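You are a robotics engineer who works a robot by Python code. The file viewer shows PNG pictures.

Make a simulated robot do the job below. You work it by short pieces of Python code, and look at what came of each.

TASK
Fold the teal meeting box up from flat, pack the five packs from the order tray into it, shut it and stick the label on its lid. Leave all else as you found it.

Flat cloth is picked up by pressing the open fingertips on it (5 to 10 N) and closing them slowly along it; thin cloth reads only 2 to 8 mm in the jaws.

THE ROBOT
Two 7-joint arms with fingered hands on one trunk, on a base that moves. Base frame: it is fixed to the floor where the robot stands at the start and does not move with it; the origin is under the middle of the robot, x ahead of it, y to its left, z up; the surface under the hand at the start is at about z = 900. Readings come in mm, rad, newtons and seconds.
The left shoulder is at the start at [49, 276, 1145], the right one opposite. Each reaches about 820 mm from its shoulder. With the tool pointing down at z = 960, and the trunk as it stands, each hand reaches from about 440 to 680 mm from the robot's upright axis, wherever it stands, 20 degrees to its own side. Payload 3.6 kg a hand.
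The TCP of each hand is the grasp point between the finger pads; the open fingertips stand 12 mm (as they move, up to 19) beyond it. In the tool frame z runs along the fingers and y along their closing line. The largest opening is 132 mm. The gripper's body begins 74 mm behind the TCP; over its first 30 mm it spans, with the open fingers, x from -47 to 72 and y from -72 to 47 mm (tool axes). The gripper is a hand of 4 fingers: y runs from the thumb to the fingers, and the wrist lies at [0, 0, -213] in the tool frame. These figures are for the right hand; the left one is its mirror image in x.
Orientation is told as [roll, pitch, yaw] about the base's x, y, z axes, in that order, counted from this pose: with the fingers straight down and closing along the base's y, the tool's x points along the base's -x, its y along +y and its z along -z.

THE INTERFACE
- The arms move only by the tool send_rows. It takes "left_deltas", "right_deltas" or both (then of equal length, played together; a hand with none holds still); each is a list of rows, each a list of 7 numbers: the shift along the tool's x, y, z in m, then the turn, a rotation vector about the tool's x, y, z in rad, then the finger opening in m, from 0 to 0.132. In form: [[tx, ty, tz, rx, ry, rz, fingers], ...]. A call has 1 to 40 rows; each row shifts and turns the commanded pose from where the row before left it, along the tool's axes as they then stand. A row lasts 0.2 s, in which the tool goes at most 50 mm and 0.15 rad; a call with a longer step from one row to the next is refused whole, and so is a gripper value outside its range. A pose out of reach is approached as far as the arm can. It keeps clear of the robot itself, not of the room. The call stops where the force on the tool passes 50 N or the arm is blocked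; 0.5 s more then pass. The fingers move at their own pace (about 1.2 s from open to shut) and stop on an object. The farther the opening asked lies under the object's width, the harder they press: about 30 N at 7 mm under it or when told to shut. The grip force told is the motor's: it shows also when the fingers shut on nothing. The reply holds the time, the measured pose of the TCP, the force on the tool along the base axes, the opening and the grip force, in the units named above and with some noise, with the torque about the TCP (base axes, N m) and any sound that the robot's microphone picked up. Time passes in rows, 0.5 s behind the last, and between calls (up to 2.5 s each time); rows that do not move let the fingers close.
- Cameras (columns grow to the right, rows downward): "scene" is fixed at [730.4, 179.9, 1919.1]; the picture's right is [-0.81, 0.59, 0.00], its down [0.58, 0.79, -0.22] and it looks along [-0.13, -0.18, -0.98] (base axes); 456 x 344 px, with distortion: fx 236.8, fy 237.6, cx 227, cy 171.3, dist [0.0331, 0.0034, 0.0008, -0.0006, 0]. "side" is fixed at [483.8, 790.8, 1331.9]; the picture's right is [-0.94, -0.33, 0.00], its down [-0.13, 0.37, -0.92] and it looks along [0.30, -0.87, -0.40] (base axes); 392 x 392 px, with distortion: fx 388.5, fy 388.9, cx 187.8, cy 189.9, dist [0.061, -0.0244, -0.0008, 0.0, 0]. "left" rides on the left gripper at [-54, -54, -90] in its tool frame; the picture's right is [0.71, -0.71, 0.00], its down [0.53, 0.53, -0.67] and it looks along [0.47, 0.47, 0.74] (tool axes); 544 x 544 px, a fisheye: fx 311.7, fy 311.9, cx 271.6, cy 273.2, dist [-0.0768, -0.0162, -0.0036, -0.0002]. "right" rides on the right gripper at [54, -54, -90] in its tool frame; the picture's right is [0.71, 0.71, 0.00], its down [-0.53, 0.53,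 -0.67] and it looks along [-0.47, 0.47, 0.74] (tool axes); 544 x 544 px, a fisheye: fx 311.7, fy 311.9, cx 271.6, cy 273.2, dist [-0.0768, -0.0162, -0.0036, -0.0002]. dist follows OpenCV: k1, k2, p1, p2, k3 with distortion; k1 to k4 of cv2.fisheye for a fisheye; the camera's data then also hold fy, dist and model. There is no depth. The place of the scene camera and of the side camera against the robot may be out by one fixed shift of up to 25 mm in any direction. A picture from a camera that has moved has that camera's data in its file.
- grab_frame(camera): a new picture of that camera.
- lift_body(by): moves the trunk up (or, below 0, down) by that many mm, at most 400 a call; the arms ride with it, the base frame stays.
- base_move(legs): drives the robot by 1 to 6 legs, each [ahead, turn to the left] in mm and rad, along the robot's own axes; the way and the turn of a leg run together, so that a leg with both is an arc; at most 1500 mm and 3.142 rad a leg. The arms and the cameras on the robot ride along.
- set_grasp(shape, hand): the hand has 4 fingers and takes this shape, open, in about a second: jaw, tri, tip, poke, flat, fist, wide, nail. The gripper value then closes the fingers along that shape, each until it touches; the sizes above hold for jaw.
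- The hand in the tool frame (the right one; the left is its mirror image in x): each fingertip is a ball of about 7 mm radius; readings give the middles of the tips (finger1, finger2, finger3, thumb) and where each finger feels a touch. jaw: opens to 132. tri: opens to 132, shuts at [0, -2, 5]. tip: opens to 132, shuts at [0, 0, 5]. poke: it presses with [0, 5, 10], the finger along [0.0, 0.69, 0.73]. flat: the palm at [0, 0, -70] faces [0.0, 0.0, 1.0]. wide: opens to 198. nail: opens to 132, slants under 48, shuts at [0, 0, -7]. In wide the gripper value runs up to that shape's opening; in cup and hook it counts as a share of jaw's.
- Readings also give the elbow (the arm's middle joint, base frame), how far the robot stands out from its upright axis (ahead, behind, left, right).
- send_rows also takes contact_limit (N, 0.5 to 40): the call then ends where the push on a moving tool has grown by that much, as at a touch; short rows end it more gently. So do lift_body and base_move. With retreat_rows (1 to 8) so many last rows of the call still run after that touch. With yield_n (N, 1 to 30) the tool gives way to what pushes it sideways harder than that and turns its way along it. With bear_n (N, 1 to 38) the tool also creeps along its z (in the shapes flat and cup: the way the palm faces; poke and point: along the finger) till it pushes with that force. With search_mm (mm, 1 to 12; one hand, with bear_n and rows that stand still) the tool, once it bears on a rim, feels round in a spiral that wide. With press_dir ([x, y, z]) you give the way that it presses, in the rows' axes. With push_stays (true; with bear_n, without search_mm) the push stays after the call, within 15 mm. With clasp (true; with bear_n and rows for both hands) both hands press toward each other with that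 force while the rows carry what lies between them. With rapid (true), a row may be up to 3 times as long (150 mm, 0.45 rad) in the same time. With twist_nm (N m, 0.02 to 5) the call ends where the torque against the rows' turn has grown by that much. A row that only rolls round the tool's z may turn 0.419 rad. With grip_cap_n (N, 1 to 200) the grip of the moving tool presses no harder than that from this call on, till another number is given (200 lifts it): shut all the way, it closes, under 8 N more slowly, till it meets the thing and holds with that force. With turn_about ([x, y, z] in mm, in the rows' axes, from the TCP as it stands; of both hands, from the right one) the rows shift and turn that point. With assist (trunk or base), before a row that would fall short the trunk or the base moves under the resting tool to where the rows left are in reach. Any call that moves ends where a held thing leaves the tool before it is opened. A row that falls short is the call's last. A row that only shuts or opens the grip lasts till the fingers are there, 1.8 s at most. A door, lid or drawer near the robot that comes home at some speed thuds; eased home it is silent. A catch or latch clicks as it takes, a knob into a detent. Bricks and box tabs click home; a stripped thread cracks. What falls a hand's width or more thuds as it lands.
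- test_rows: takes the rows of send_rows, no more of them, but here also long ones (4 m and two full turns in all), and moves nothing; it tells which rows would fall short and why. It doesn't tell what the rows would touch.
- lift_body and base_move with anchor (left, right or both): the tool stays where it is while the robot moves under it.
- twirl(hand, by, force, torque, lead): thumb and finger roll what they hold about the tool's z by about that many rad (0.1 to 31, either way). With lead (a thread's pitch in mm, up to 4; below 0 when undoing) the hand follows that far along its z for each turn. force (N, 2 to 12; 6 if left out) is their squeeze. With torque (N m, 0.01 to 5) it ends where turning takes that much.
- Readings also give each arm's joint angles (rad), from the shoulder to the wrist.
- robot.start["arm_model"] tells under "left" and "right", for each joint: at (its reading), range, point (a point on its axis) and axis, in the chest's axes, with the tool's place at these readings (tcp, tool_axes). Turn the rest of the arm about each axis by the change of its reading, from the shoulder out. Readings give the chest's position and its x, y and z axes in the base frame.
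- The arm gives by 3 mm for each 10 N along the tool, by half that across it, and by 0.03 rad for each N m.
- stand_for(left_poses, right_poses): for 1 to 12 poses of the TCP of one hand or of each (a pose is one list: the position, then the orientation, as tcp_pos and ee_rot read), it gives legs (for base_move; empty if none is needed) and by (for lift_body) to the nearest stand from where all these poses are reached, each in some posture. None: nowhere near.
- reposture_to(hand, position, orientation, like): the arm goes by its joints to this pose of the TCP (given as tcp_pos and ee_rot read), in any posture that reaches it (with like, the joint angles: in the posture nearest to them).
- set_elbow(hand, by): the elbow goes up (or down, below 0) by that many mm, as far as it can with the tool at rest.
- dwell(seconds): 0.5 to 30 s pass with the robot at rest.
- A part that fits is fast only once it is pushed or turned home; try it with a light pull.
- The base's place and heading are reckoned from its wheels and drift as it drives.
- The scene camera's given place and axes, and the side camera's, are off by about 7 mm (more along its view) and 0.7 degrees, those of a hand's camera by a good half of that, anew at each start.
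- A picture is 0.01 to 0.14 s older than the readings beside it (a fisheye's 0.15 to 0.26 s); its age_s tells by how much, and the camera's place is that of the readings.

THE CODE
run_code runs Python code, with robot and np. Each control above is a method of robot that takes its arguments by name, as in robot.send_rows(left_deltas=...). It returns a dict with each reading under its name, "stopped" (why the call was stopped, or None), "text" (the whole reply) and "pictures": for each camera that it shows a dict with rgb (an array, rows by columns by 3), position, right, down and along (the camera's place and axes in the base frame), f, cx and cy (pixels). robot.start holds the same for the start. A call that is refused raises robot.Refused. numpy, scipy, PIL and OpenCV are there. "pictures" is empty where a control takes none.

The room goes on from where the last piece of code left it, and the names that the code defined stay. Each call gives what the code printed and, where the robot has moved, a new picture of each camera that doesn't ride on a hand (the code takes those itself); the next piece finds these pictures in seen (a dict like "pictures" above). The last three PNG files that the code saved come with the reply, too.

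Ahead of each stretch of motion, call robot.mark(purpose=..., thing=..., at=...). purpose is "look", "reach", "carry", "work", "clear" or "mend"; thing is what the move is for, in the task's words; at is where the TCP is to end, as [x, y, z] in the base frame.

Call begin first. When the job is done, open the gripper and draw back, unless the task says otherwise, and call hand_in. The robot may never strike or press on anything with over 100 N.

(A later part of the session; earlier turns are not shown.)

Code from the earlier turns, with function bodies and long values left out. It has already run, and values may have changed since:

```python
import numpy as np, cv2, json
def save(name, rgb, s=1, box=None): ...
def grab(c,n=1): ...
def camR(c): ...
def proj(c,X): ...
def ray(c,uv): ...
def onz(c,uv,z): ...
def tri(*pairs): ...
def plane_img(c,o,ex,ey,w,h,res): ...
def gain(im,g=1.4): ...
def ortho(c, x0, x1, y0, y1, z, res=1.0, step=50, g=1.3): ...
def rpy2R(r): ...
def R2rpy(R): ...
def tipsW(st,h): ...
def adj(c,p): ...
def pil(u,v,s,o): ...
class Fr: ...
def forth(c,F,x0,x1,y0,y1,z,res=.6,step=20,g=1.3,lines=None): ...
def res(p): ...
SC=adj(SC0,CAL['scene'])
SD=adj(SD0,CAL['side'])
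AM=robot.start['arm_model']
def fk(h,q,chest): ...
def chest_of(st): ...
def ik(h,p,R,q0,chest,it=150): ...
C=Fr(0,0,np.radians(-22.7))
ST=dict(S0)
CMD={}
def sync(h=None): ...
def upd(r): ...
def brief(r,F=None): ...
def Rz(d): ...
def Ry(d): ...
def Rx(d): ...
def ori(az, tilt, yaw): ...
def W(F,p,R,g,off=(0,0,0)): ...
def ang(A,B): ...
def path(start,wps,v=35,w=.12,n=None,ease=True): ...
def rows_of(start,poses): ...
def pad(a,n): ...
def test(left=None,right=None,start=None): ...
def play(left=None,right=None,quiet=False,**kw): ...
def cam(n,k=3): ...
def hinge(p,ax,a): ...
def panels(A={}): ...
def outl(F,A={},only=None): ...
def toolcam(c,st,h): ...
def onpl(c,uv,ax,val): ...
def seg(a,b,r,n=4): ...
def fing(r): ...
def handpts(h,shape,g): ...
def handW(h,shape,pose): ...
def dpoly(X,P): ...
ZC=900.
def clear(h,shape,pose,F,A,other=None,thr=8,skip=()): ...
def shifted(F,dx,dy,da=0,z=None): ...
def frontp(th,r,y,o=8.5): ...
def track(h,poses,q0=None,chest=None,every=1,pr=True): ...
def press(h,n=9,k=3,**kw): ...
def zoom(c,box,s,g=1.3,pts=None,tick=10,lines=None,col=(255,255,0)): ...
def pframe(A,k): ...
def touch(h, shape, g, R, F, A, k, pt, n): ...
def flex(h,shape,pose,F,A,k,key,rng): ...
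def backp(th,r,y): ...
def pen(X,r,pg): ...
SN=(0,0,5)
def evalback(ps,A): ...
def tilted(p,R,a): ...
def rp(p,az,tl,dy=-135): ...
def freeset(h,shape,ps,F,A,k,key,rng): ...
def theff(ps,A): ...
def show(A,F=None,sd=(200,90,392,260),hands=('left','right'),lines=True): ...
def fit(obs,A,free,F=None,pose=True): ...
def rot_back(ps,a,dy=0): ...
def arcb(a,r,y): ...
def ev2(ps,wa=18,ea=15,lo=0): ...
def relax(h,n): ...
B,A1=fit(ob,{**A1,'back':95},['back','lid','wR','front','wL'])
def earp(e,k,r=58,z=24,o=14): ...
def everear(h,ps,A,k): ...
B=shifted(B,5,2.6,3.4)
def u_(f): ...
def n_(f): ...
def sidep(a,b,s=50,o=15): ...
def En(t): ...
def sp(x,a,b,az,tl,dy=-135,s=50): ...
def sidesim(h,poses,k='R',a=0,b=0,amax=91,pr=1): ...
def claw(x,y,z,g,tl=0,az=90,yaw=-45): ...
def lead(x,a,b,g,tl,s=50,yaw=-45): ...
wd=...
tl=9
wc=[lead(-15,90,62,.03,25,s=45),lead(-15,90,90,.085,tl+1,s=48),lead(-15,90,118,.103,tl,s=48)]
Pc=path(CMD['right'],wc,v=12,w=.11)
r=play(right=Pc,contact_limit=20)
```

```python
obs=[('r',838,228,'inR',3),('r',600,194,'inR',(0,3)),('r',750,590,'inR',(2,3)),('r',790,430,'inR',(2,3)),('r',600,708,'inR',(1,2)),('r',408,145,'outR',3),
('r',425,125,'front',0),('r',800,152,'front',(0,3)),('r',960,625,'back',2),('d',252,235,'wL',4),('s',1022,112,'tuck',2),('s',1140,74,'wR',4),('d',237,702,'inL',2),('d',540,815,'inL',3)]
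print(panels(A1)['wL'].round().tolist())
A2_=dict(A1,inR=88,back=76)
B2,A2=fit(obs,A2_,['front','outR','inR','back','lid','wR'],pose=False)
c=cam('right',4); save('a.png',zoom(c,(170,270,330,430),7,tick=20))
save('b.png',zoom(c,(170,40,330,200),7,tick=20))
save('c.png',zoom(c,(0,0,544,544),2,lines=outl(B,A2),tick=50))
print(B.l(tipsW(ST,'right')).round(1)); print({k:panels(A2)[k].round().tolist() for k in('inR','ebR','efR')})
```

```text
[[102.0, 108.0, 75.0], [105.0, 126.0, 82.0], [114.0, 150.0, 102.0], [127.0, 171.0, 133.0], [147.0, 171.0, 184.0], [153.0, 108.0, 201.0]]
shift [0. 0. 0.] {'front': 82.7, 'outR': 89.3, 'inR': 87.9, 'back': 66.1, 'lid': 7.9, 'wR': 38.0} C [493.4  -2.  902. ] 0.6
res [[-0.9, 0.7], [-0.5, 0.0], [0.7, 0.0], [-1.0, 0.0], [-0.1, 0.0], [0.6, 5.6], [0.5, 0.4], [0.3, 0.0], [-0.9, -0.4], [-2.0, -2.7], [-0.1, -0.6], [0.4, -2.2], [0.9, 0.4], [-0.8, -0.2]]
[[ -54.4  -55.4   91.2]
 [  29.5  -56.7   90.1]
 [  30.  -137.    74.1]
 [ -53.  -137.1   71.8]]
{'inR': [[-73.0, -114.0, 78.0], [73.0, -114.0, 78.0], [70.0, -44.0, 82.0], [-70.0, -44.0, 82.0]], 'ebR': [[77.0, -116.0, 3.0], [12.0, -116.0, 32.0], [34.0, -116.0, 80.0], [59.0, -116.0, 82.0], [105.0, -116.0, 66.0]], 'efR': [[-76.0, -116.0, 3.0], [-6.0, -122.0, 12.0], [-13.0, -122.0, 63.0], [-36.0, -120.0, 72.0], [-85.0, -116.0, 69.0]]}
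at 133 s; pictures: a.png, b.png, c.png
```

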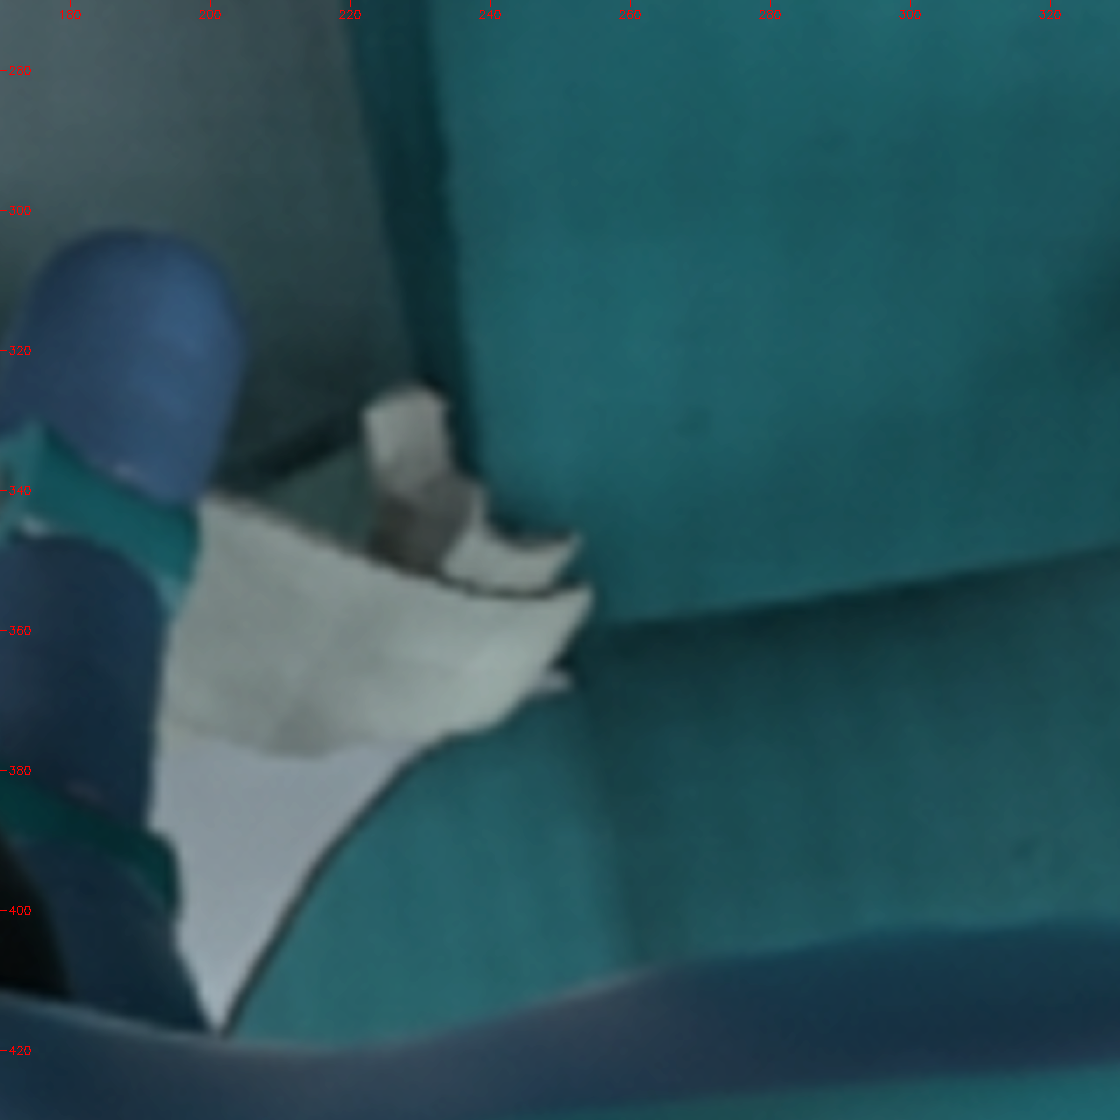

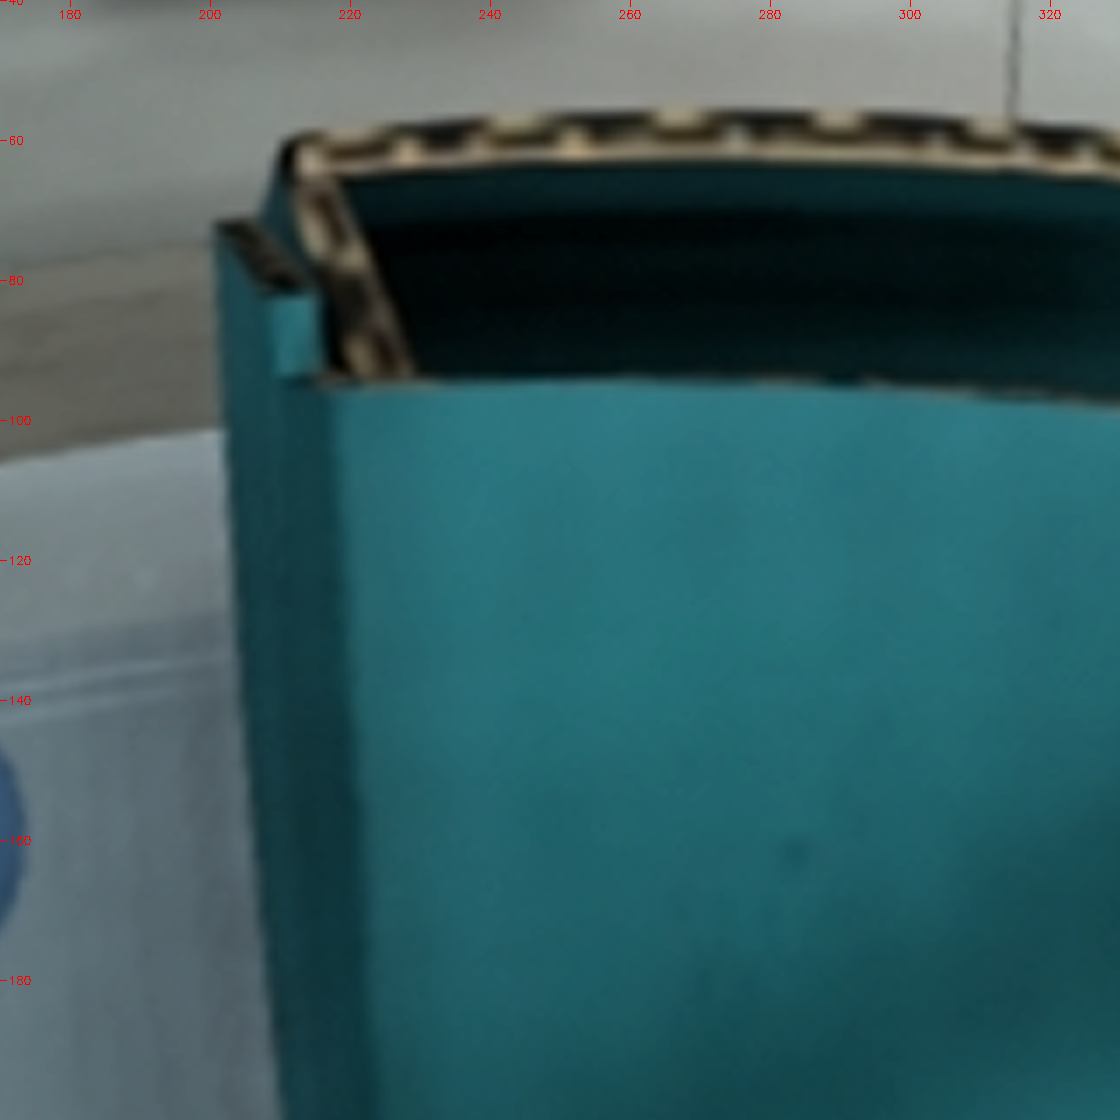

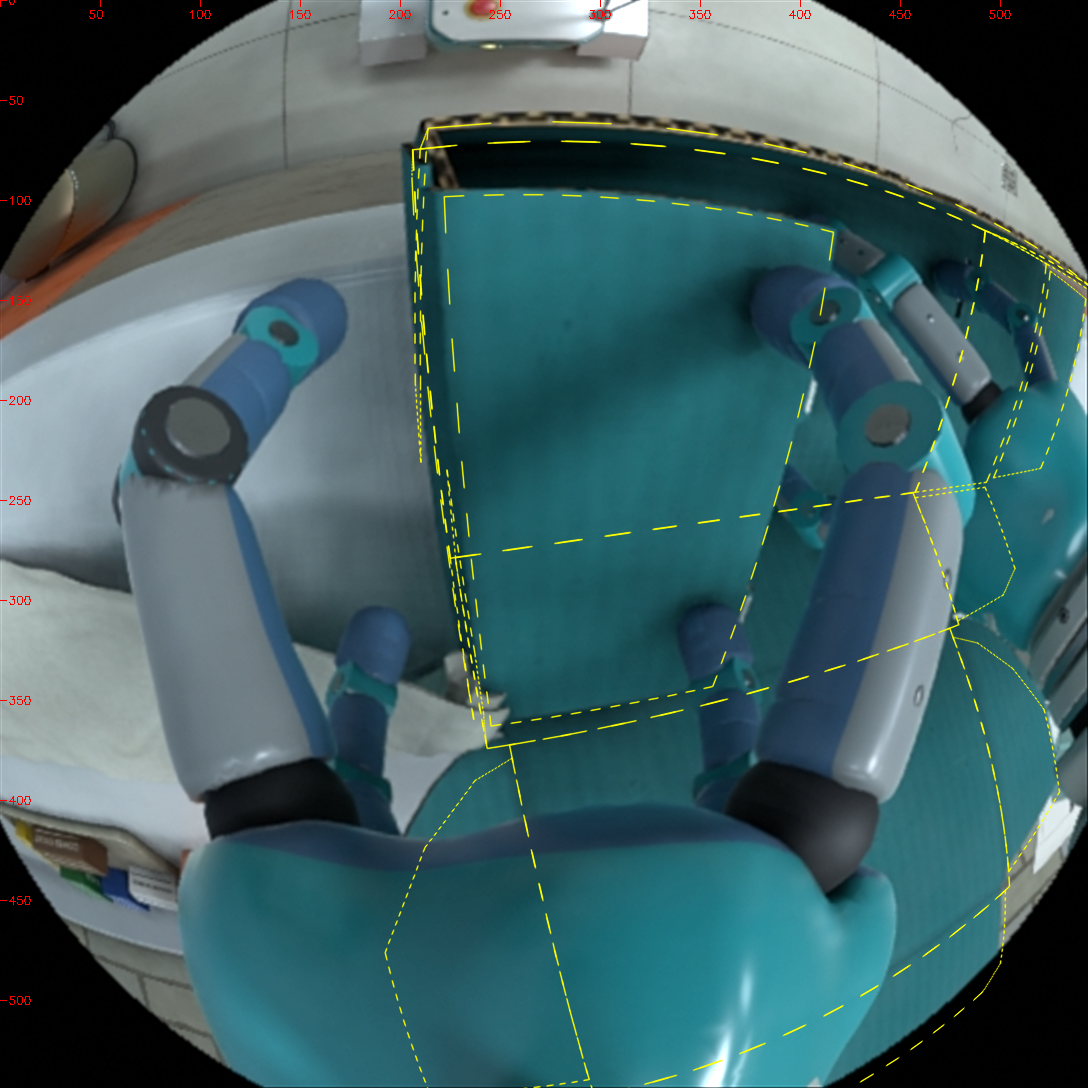

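```python
c=cam('scene',6)
a=zoom(SC,(130,0,260,120),7,tick=10); b=zoom(c,(130,0,260,120),7,tick=10); save('a.png',np.hstack([a,b]))
c=cam('side',6)
a=zoom(SD,(280,100,392,200),8,tick=10); b=zoom(c,(280,100,392,200),8,tick=10); save('b.png',np.hstack([a,b]))
c=cam('right',4); save('c.png',zoom(c,(0,250,300,470),5,tick=20))
```

```text
at 133 s; pictures: a.png, b.png, c.png
```

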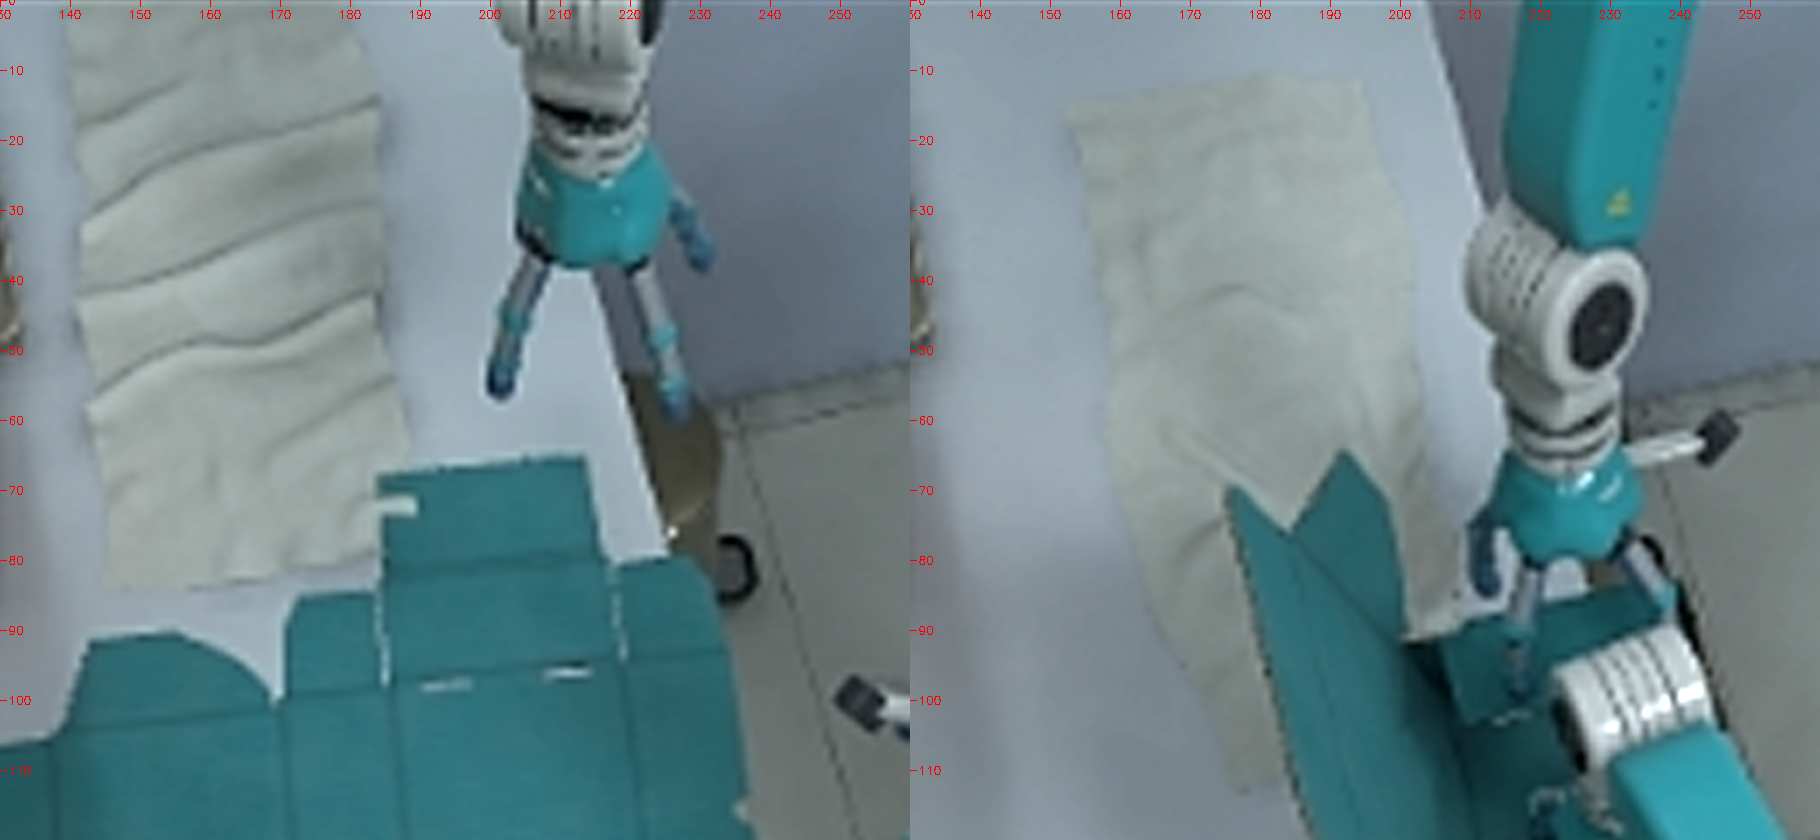

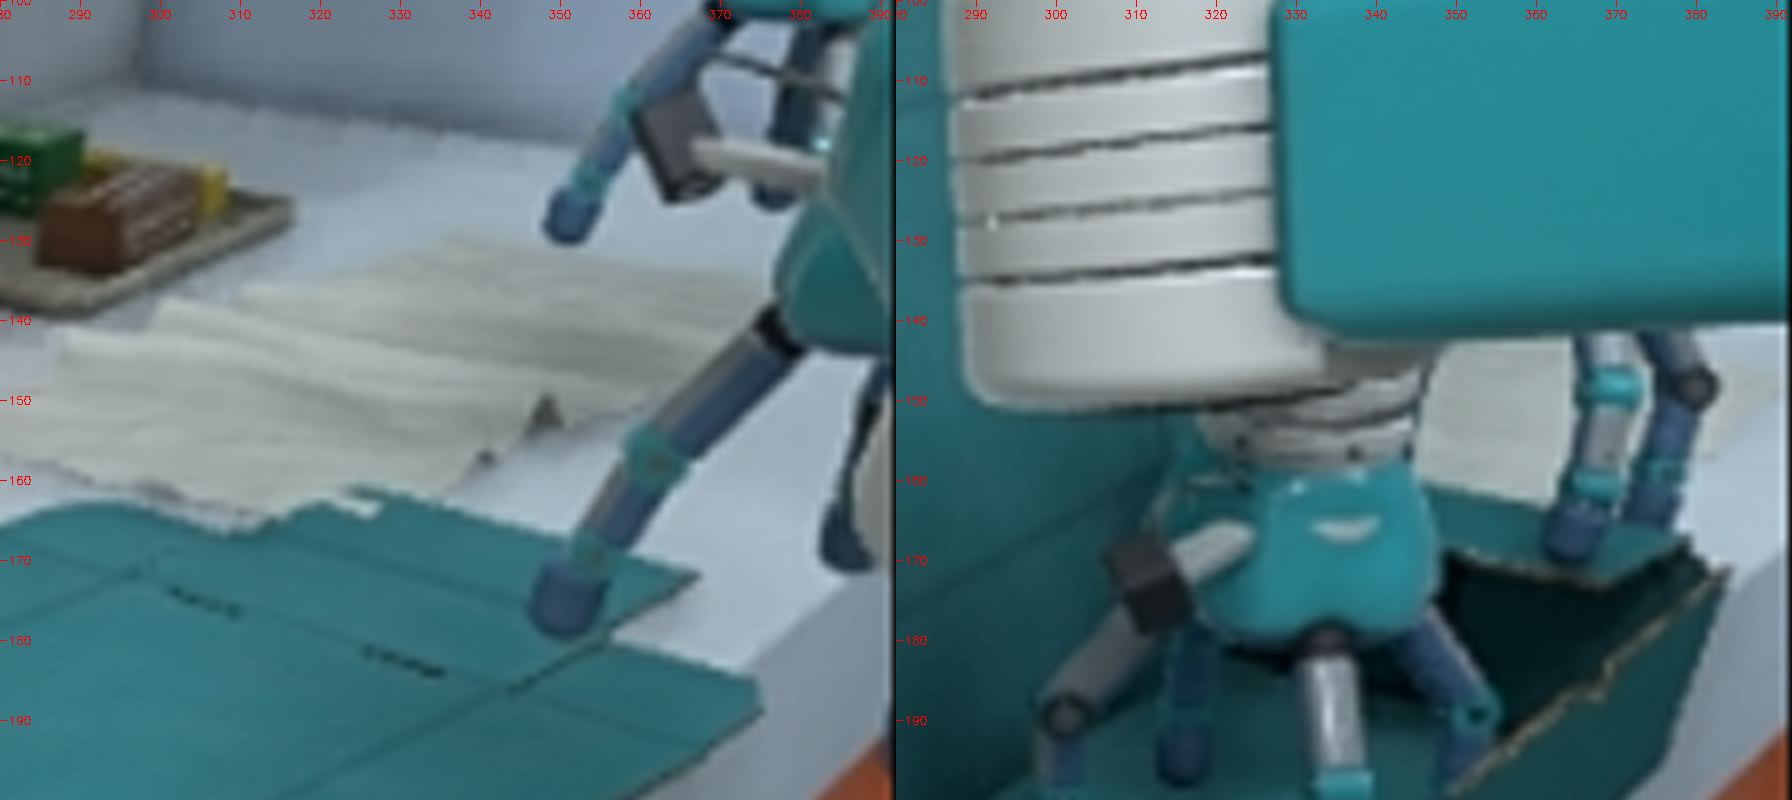

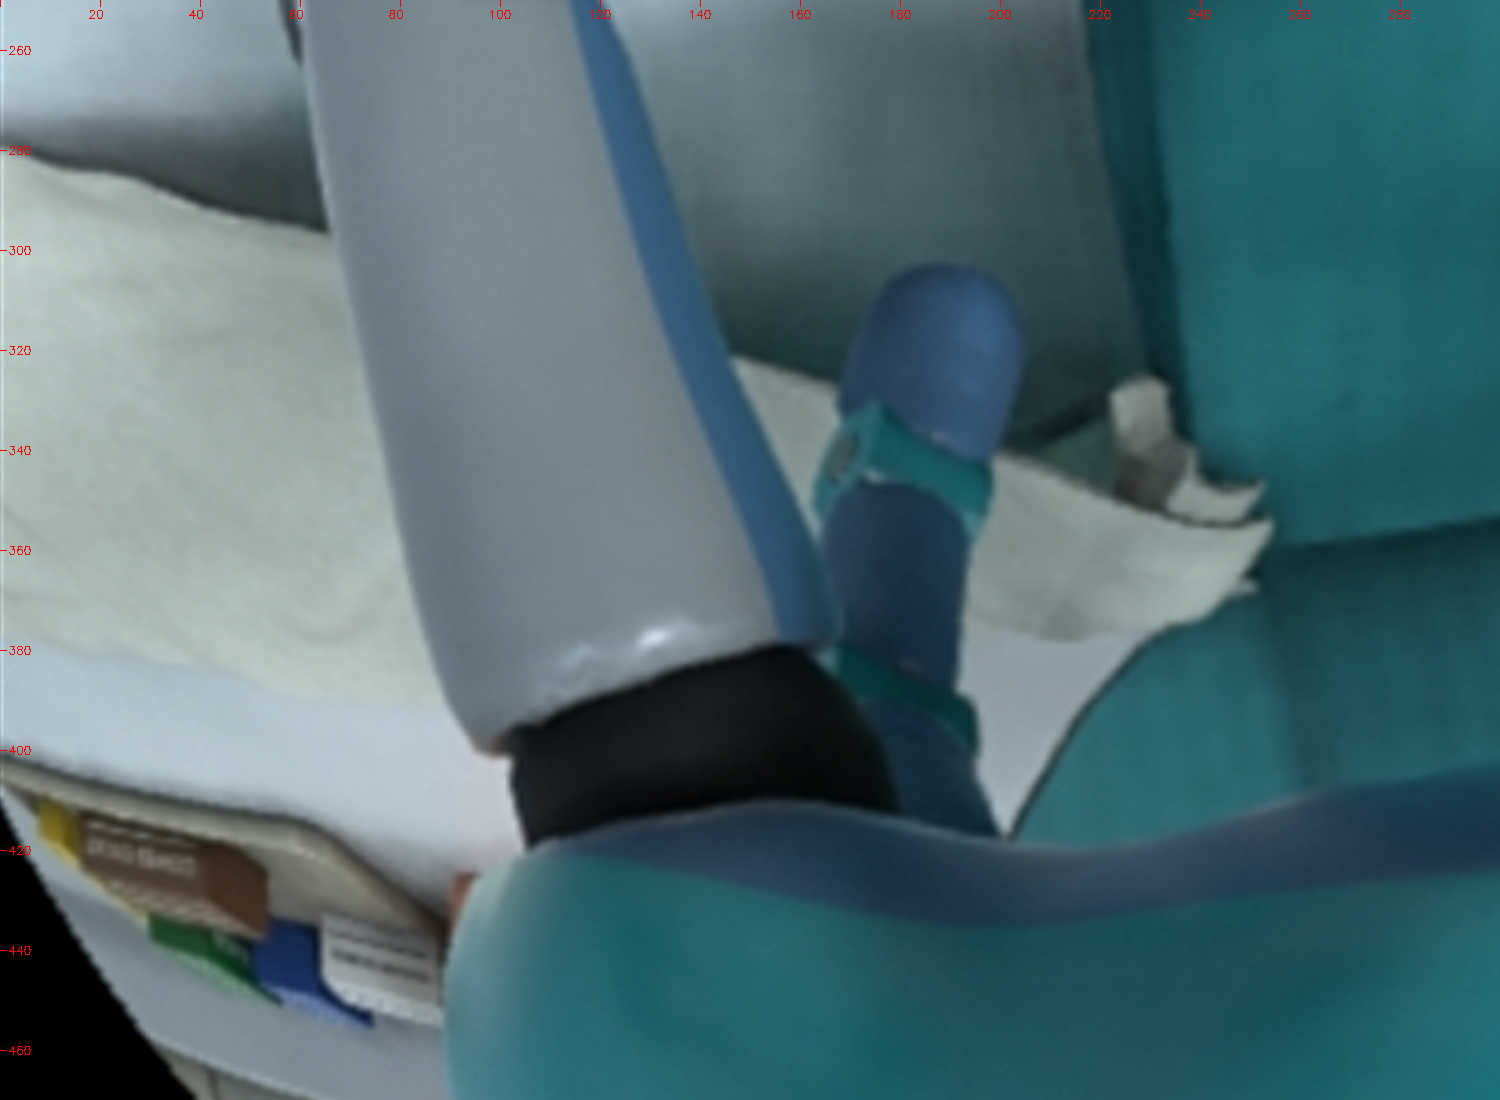

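```python
c=cam('scene',6)
for nm,cc,pts in(('start',SC,[(145.5,84),(184,78),(189,62),(184,15),(141,18),(139,0),(181,0)]),('now',c,[(152,15),(194,11),(176,114),(164,90),(158,60),(201,32),(205,60),(208,86)])):
    print(nm,[C.l(onz(cc,p,903)).round()[:2].tolist() for p in pts])
print('side start',[C.l(onz(SD,p,903)).round()[:2].tolist() for p in [(335,130),(375,134),(376,141),(310,137),(288,142)]])
save('a.png',zoom(SD,(260,100,392,180),12,tick=10))
print(robot.start.keys(), robot.start['pictures'].keys())
```

```text
start [[[827.0, -254.0, 903.0]], [[647.0, -243.0, 903.0]], [[606.0, -320.0, 903.0]], [[575.0, -581.0, 903.0]], [[785.0, -612.0, 903.0]], [[776.0, -717.0, 903.0]], [[572.0, -670.0, 903.0]]]
now [[[729.0, -617.0, 903.0]], [[522.0, -592.0, 903.0]], [[719.0, -73.0, 903.0]], [[750.0, -204.0, 903.0]], [[747.0, -365.0, 903.0]], [[514.0, -467.0, 903.0]], [[530.0, -313.0, 903.0]], [[546.0, -176.0, 903.0]]]
side start [[[771.0, -697.0, 903.0]], [[623.0, -731.0, 903.0]], [[586.0, -631.0, 903.0]], [[803.0, -533.0, 903.0]], [[835.0, -415.0, 903.0]]]
dict_keys(['stopped', 'text', 'time_s', 'left_tcp_pos', 'left_ee_rot', 'left_contact_force', 'left_wrist_torque', 'left_grip_width', 'left_grasp_force', 'left_shape', 'left_fingertips', 'left_joint angles', 'left_elbow', 'right_tcp_pos', 'right_ee_rot', 'right_contact_force', 'right_wrist_torque', 'right_grip_width', 'right_grasp_force', 'right_shape', 'right_fingertips', 'right_joint angles', 'right_elbow', 'trunk travel left (down, up)', 'robot x, y, heading', 'stands out', 'chest position', 'chest axes', 'pictures', 'arm_model']) dict_keys(['scene', 'right', 'left', 'side'])
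at 133 s; pictures: a.png
```

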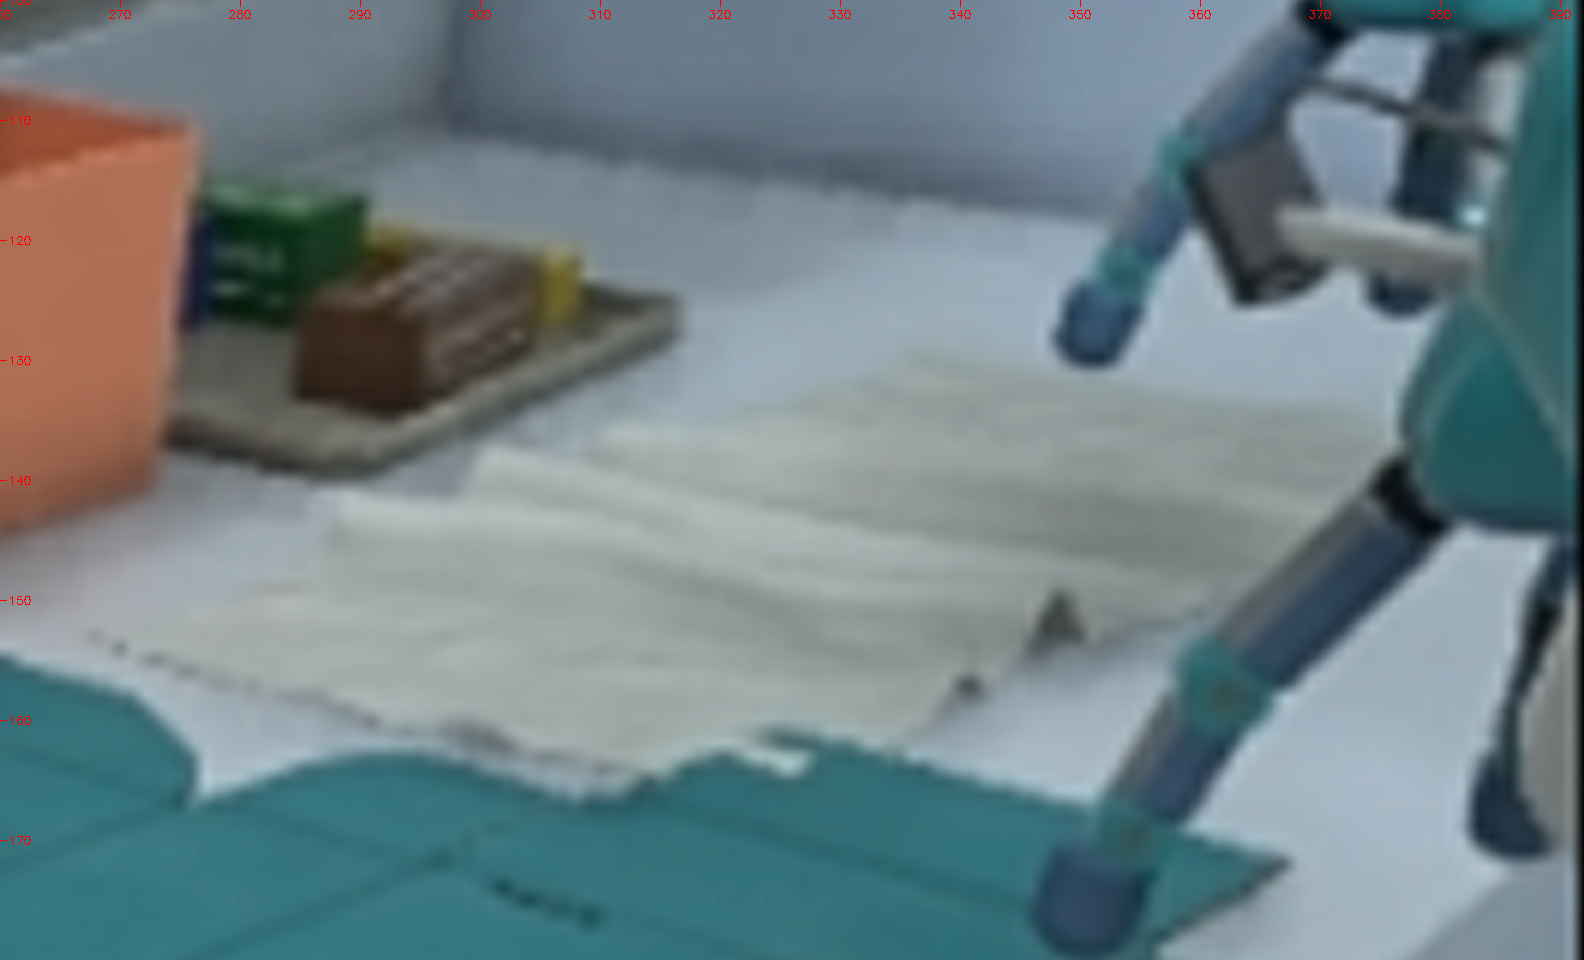

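```python
SR=robot.start['pictures']['right']
c=cam('scene',6)
ims=[forth(cc,C,440,900,-800,0,904,res=1.,step=50) for cc in (SC,c,SD,SR)]
save('a.png',np.vstack([np.hstack(ims[:2]),np.hstack(ims[2:])]))
save('b.png',zoom(SR,(0,0,544,544),2,tick=50))
```

```text
at 133 s; pictures: a.png, b.png
```

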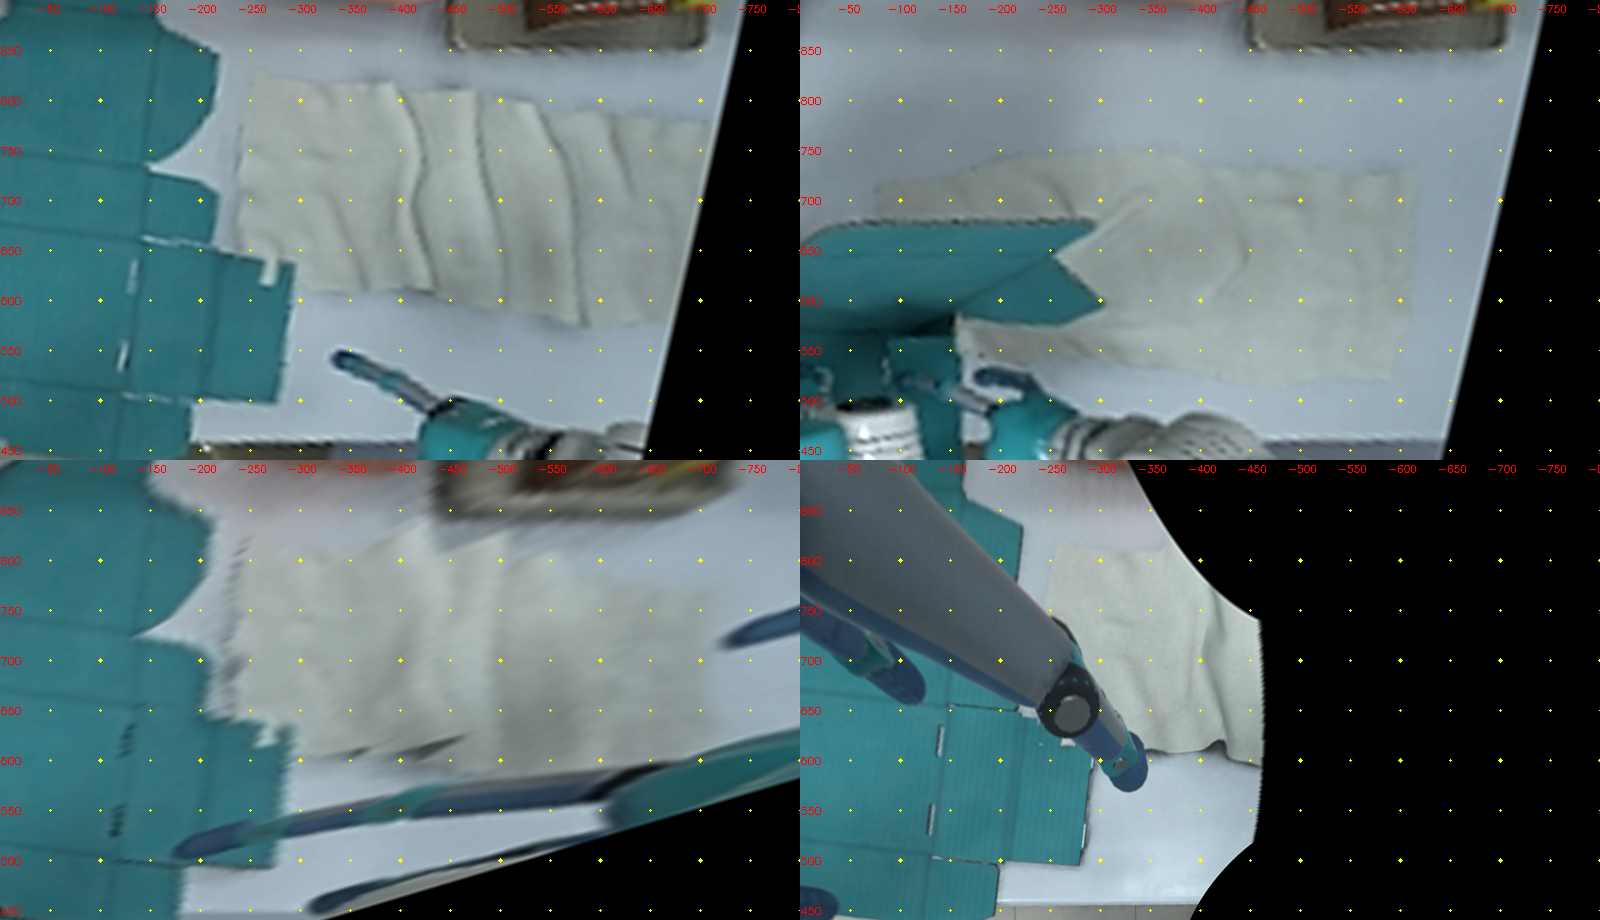

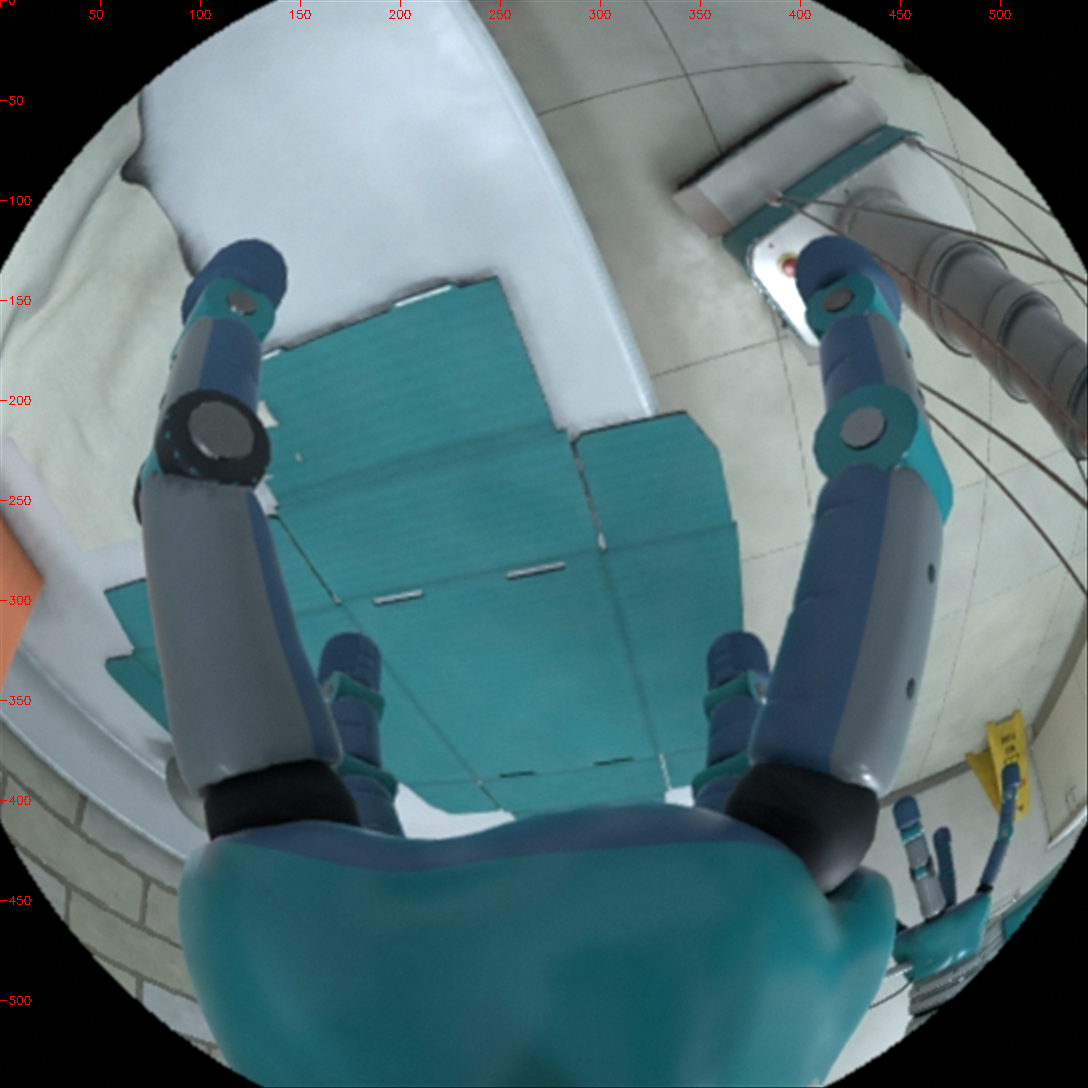

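```python
def lowpair(p,az,tl,g,dy):
    # pose with the two lower fingertips' midpoint at p (counter frame)
    R=C.R@ori(az,tl,az+dy); hs=(g*500+7)/np.sqrt(2)
    t=np.radians(tl); a=np.radians(az); up=C.R@np.array([np.cos(t)*np.cos(a),np.cos(t)*np.sin(a),np.sin(t)])
    return (C.w(p)+hs*up-R@np.array(SN,float),R,g)
print(C.o, ZC)
wr=[lead(-15,90,62,.03,25,s=45),sp(-16,88,36,90,42,s=42),sp(-22,64,30,82,50,s=42),sp(-30,44,24,68,52,s=42)]
for dy in(-135,-45,-225):
    wv=[W(C,(520,-330,1010),ori(30,52,30+(-135+dy)/2),.05,SN),lowpair((655,-430,950),-15,55,.11,dy),lowpair((675,-440,916),-20,56,.11,dy)]
    we=lowpair((742,-562,912),-20,56,.11,dy)
    P=path(CMD['right'],wr+wv,v=35,w=.13)
    print(dy,len(P)); test(right=P+path(wv[-1],[we],v=20)); track('right',P+[we],every=6)
```

```text
[0. 0. 0.] 900.0
-135 23
TEST 32 every row is in reach
right fingertips at the last pose, as now bent (base frame): [[534.0, -808.0, 987.0], [478.0, -870.0, 986.0], [443.0, -840.0, 918.0], [499.0, -779.0, 917.0]]
0 [ 482. -100.  992.] [ 2.21  0.53 -2.55  1.91 -0.25  0.32  2.76] marg 0.02 j3 err 2 0.00 sw 395 elb [ 365. -249. 1446.]
6 [ 475. -148. 1025.] [ 1.75  1.23 -2.17  1.99 -0.14  0.41  2.21] marg 0.40 j3 err 0 0.00 sw 376 elb [ 312. -466. 1354.]
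12 [ 496. -285. 1007.] [ 1.38  1.65 -1.95  2.17  0.18 -0.02  2.04] marg 0.34 j4 err 0 0.00 sw 332 elb [ 199. -541. 1320.]
18 [ 612. -404. 1004.] [ 0.87  1.49 -1.25  1.93  0.4  -0.6   2.18] marg 0.59 j4 err 0 0.00 sw 391 elb [ 216. -543. 1252.]
23 [ 761. -569.  951.] [ 0.99  0.95 -1.22  0.69  0.93 -0.32  1.58] marg 0.65 j4 err 0 0.00 sw 585 elb [ 329. -451. 1169.]
-45 22
TEST 31 every row is in reach
right fingertips at the last pose, as now bent (base frame): [[498.0, -777.0, 916.0], [533.0, -809.0, 985.0], [477.0, -870.0, 987.0], [443.0, -840.0, 918.0]]
0 [ 482. -100.  992.] [ 2.21  0.53 -2.55  1.91 -0.25  0.32  2.76] marg 0.02 j3 err 2 0.00 sw 395 elb [ 365. -249. 1446.]
6 [ 475. -153. 1024.] [ 1.73  1.25 -2.16  2.   -0.14  0.42  2.2 ] marg 0.40 j3 err 0 0.00 sw 375 elb [ 307. -471. 1351.]
12 [ 500. -294. 1009.] [ 1.48  1.65 -2.05  2.17 -0.13 -0.05  1.83] marg 0.34 j4 err 0 0.00 sw 333 elb [ 199. -539. 1328.]
18 [ 640. -417.  999.] [ 1.4   1.39 -1.9   1.82  0.28 -0.63  1.16] marg 0.67 j3 err 0 0.00 sw 415 elb [ 271. -512. 1300.]
22 [ 761. -569.  951.] [ 1.25  0.94 -2.04  0.69  0.86 -0.12  0.74] marg 0.52 j3 err 0 0.00 sw 585 elb [ 354. -435. 1213.]
-225 33
TEST 42 every row is in reach
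right fingertips at the last pose, as now bent (base frame): [[477.0, -871.0, 989.0], [443.0, -840.0, 919.0], [499.0, -780.0, 917.0], [533.0, -810.0, 985.0]]
0 [ 482. -100.  992.] [ 2.21  0.53 -2.55  1.91 -0.25  0.32  2.76] marg 0.02 j3 err 2 0.00 sw 395 elb [ 365. -249. 1446.]
6 [ 475. -147. 1025.] [ 1.75  1.23 -2.17  1.99 -0.14  0.41  2.21] marg 0.39 j3 err 0 0.00 sw 376 elb [ 312. -465. 1355.]
12 [ 482. -253. 1000.] [ 1.41  1.58 -2.    2.13  0.18  0.12  2.17] marg 0.38 j4 err 0 0.00 sw 343 elb [ 219. -535. 1316.]
18 [ 511. -319. 1012.] [ 0.92  1.7  -1.41  2.17  0.72 -0.16  2.28] marg 0.34 j4 err 0 0.00 sw 332 elb [ 170. -553. 1297.]
24 [ 568. -380. 1010.] [ 0.25  1.41 -0.51  2.05  0.65 -0.62  2.77] marg 0.23 j7 err 0 0.00 sw 362 elb [ 154. -555. 1190.]
30 [ 671. -433.  990.] [ 0.38  0.6  -0.    1.65  0.25 -1.1   2.78] marg 0.23 j7 err 0 0.00 sw 451 elb [ 231. -418. 1017.]
33 [ 761. -569.  951.] [ 0.77  0.59  0.18  0.68  0.37 -0.61  2.35] marg 0.64 j4 err 0 0.00 sw 585 elb [ 328. -400. 1092.]
at 133 s; pictures: scene, side
```

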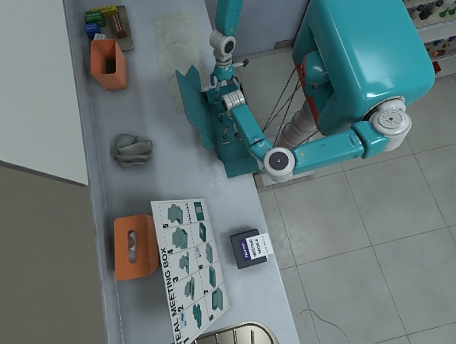

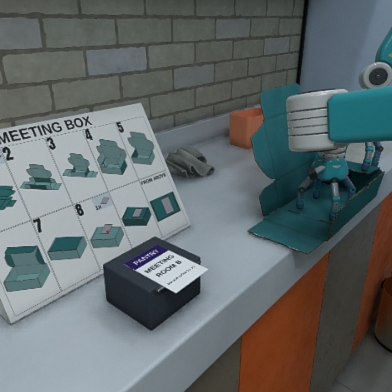

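```python
wr=[lead(-15,90,76,.075,18,s=50),lead(-15,90,60,.03,27,s=45),sp(-16,88,34,90,42,s=42),sp(-22,64,28,82,50,s=42),sp(-30,44,22,68,52,s=42)]
wv=[W(C,(520,-330,1010),ori(30,52,30-135),.05,SN),lowpair((650,-428,955),-15,55,.11,-135),lowpair((673,-439,926),-20,56,.11,-135)]
P=path(CMD['right'],wr+wv,v=33,w=.13)
robot.mark(purpose='mend',thing='cloth caught on the right side panel',at=[float(x) for x in wv[-1][0]])
r=play(right=P)
A1.update(outR=55,inR=25,front=83,back=74,lid=-1)
show(A1,B)
c=cam('scene',6); save('b.png',np.hstack([forth(c,C,440,900,-800,0,904,res=1.,step=50),zoom(c,(165,55,230.8,120.8),7,tick=10)[:460]]))
print(C.l(tipsW(ST,'right')).round(1))
```

```text
t 139.1 stopped: None
left pos [487.3  44.1 915.3] err [1.4 0.7 0. ] rerr [0.    0.006 0.002] F [ 2.3  1.3 17. ] w 99.6 0.0 q [ 1.33  0.36 -1.41  1.5  -1.78  1.4   2.15] elb [ 414.  318. 1185.]
right pos [ 695.3 -447.8  967.4] err [ 3.1 -1.8  2.3] rerr [-0.017  0.003  0.005] F [-0.1 -0.2  0.5] w 110.0 0.1 q [ 1.29  1.19 -1.81  1.53  0.31 -0.74  2.68] elb [ 317. -483. 1256.]
  > left_still pressing with: 18
  > left_touch: [[-58.9, -2.6, 12.3], [-0.9, 59.6, 13.3], [59.3, -2.1, 11.9], [0.6, -59.8, 12.1]]
  > right joints allow a turn about the tool's z of: [2.793, -6.283]
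[[ 736.8 -416.3  999.5]
 [ 707.7 -497.2 1000.6]
 [ 662.9 -483.4  929.2]
 [ 691.4 -400.7  928. ]]
at 139 s; pictures: scene, side, a.png, c.png, b.png
```

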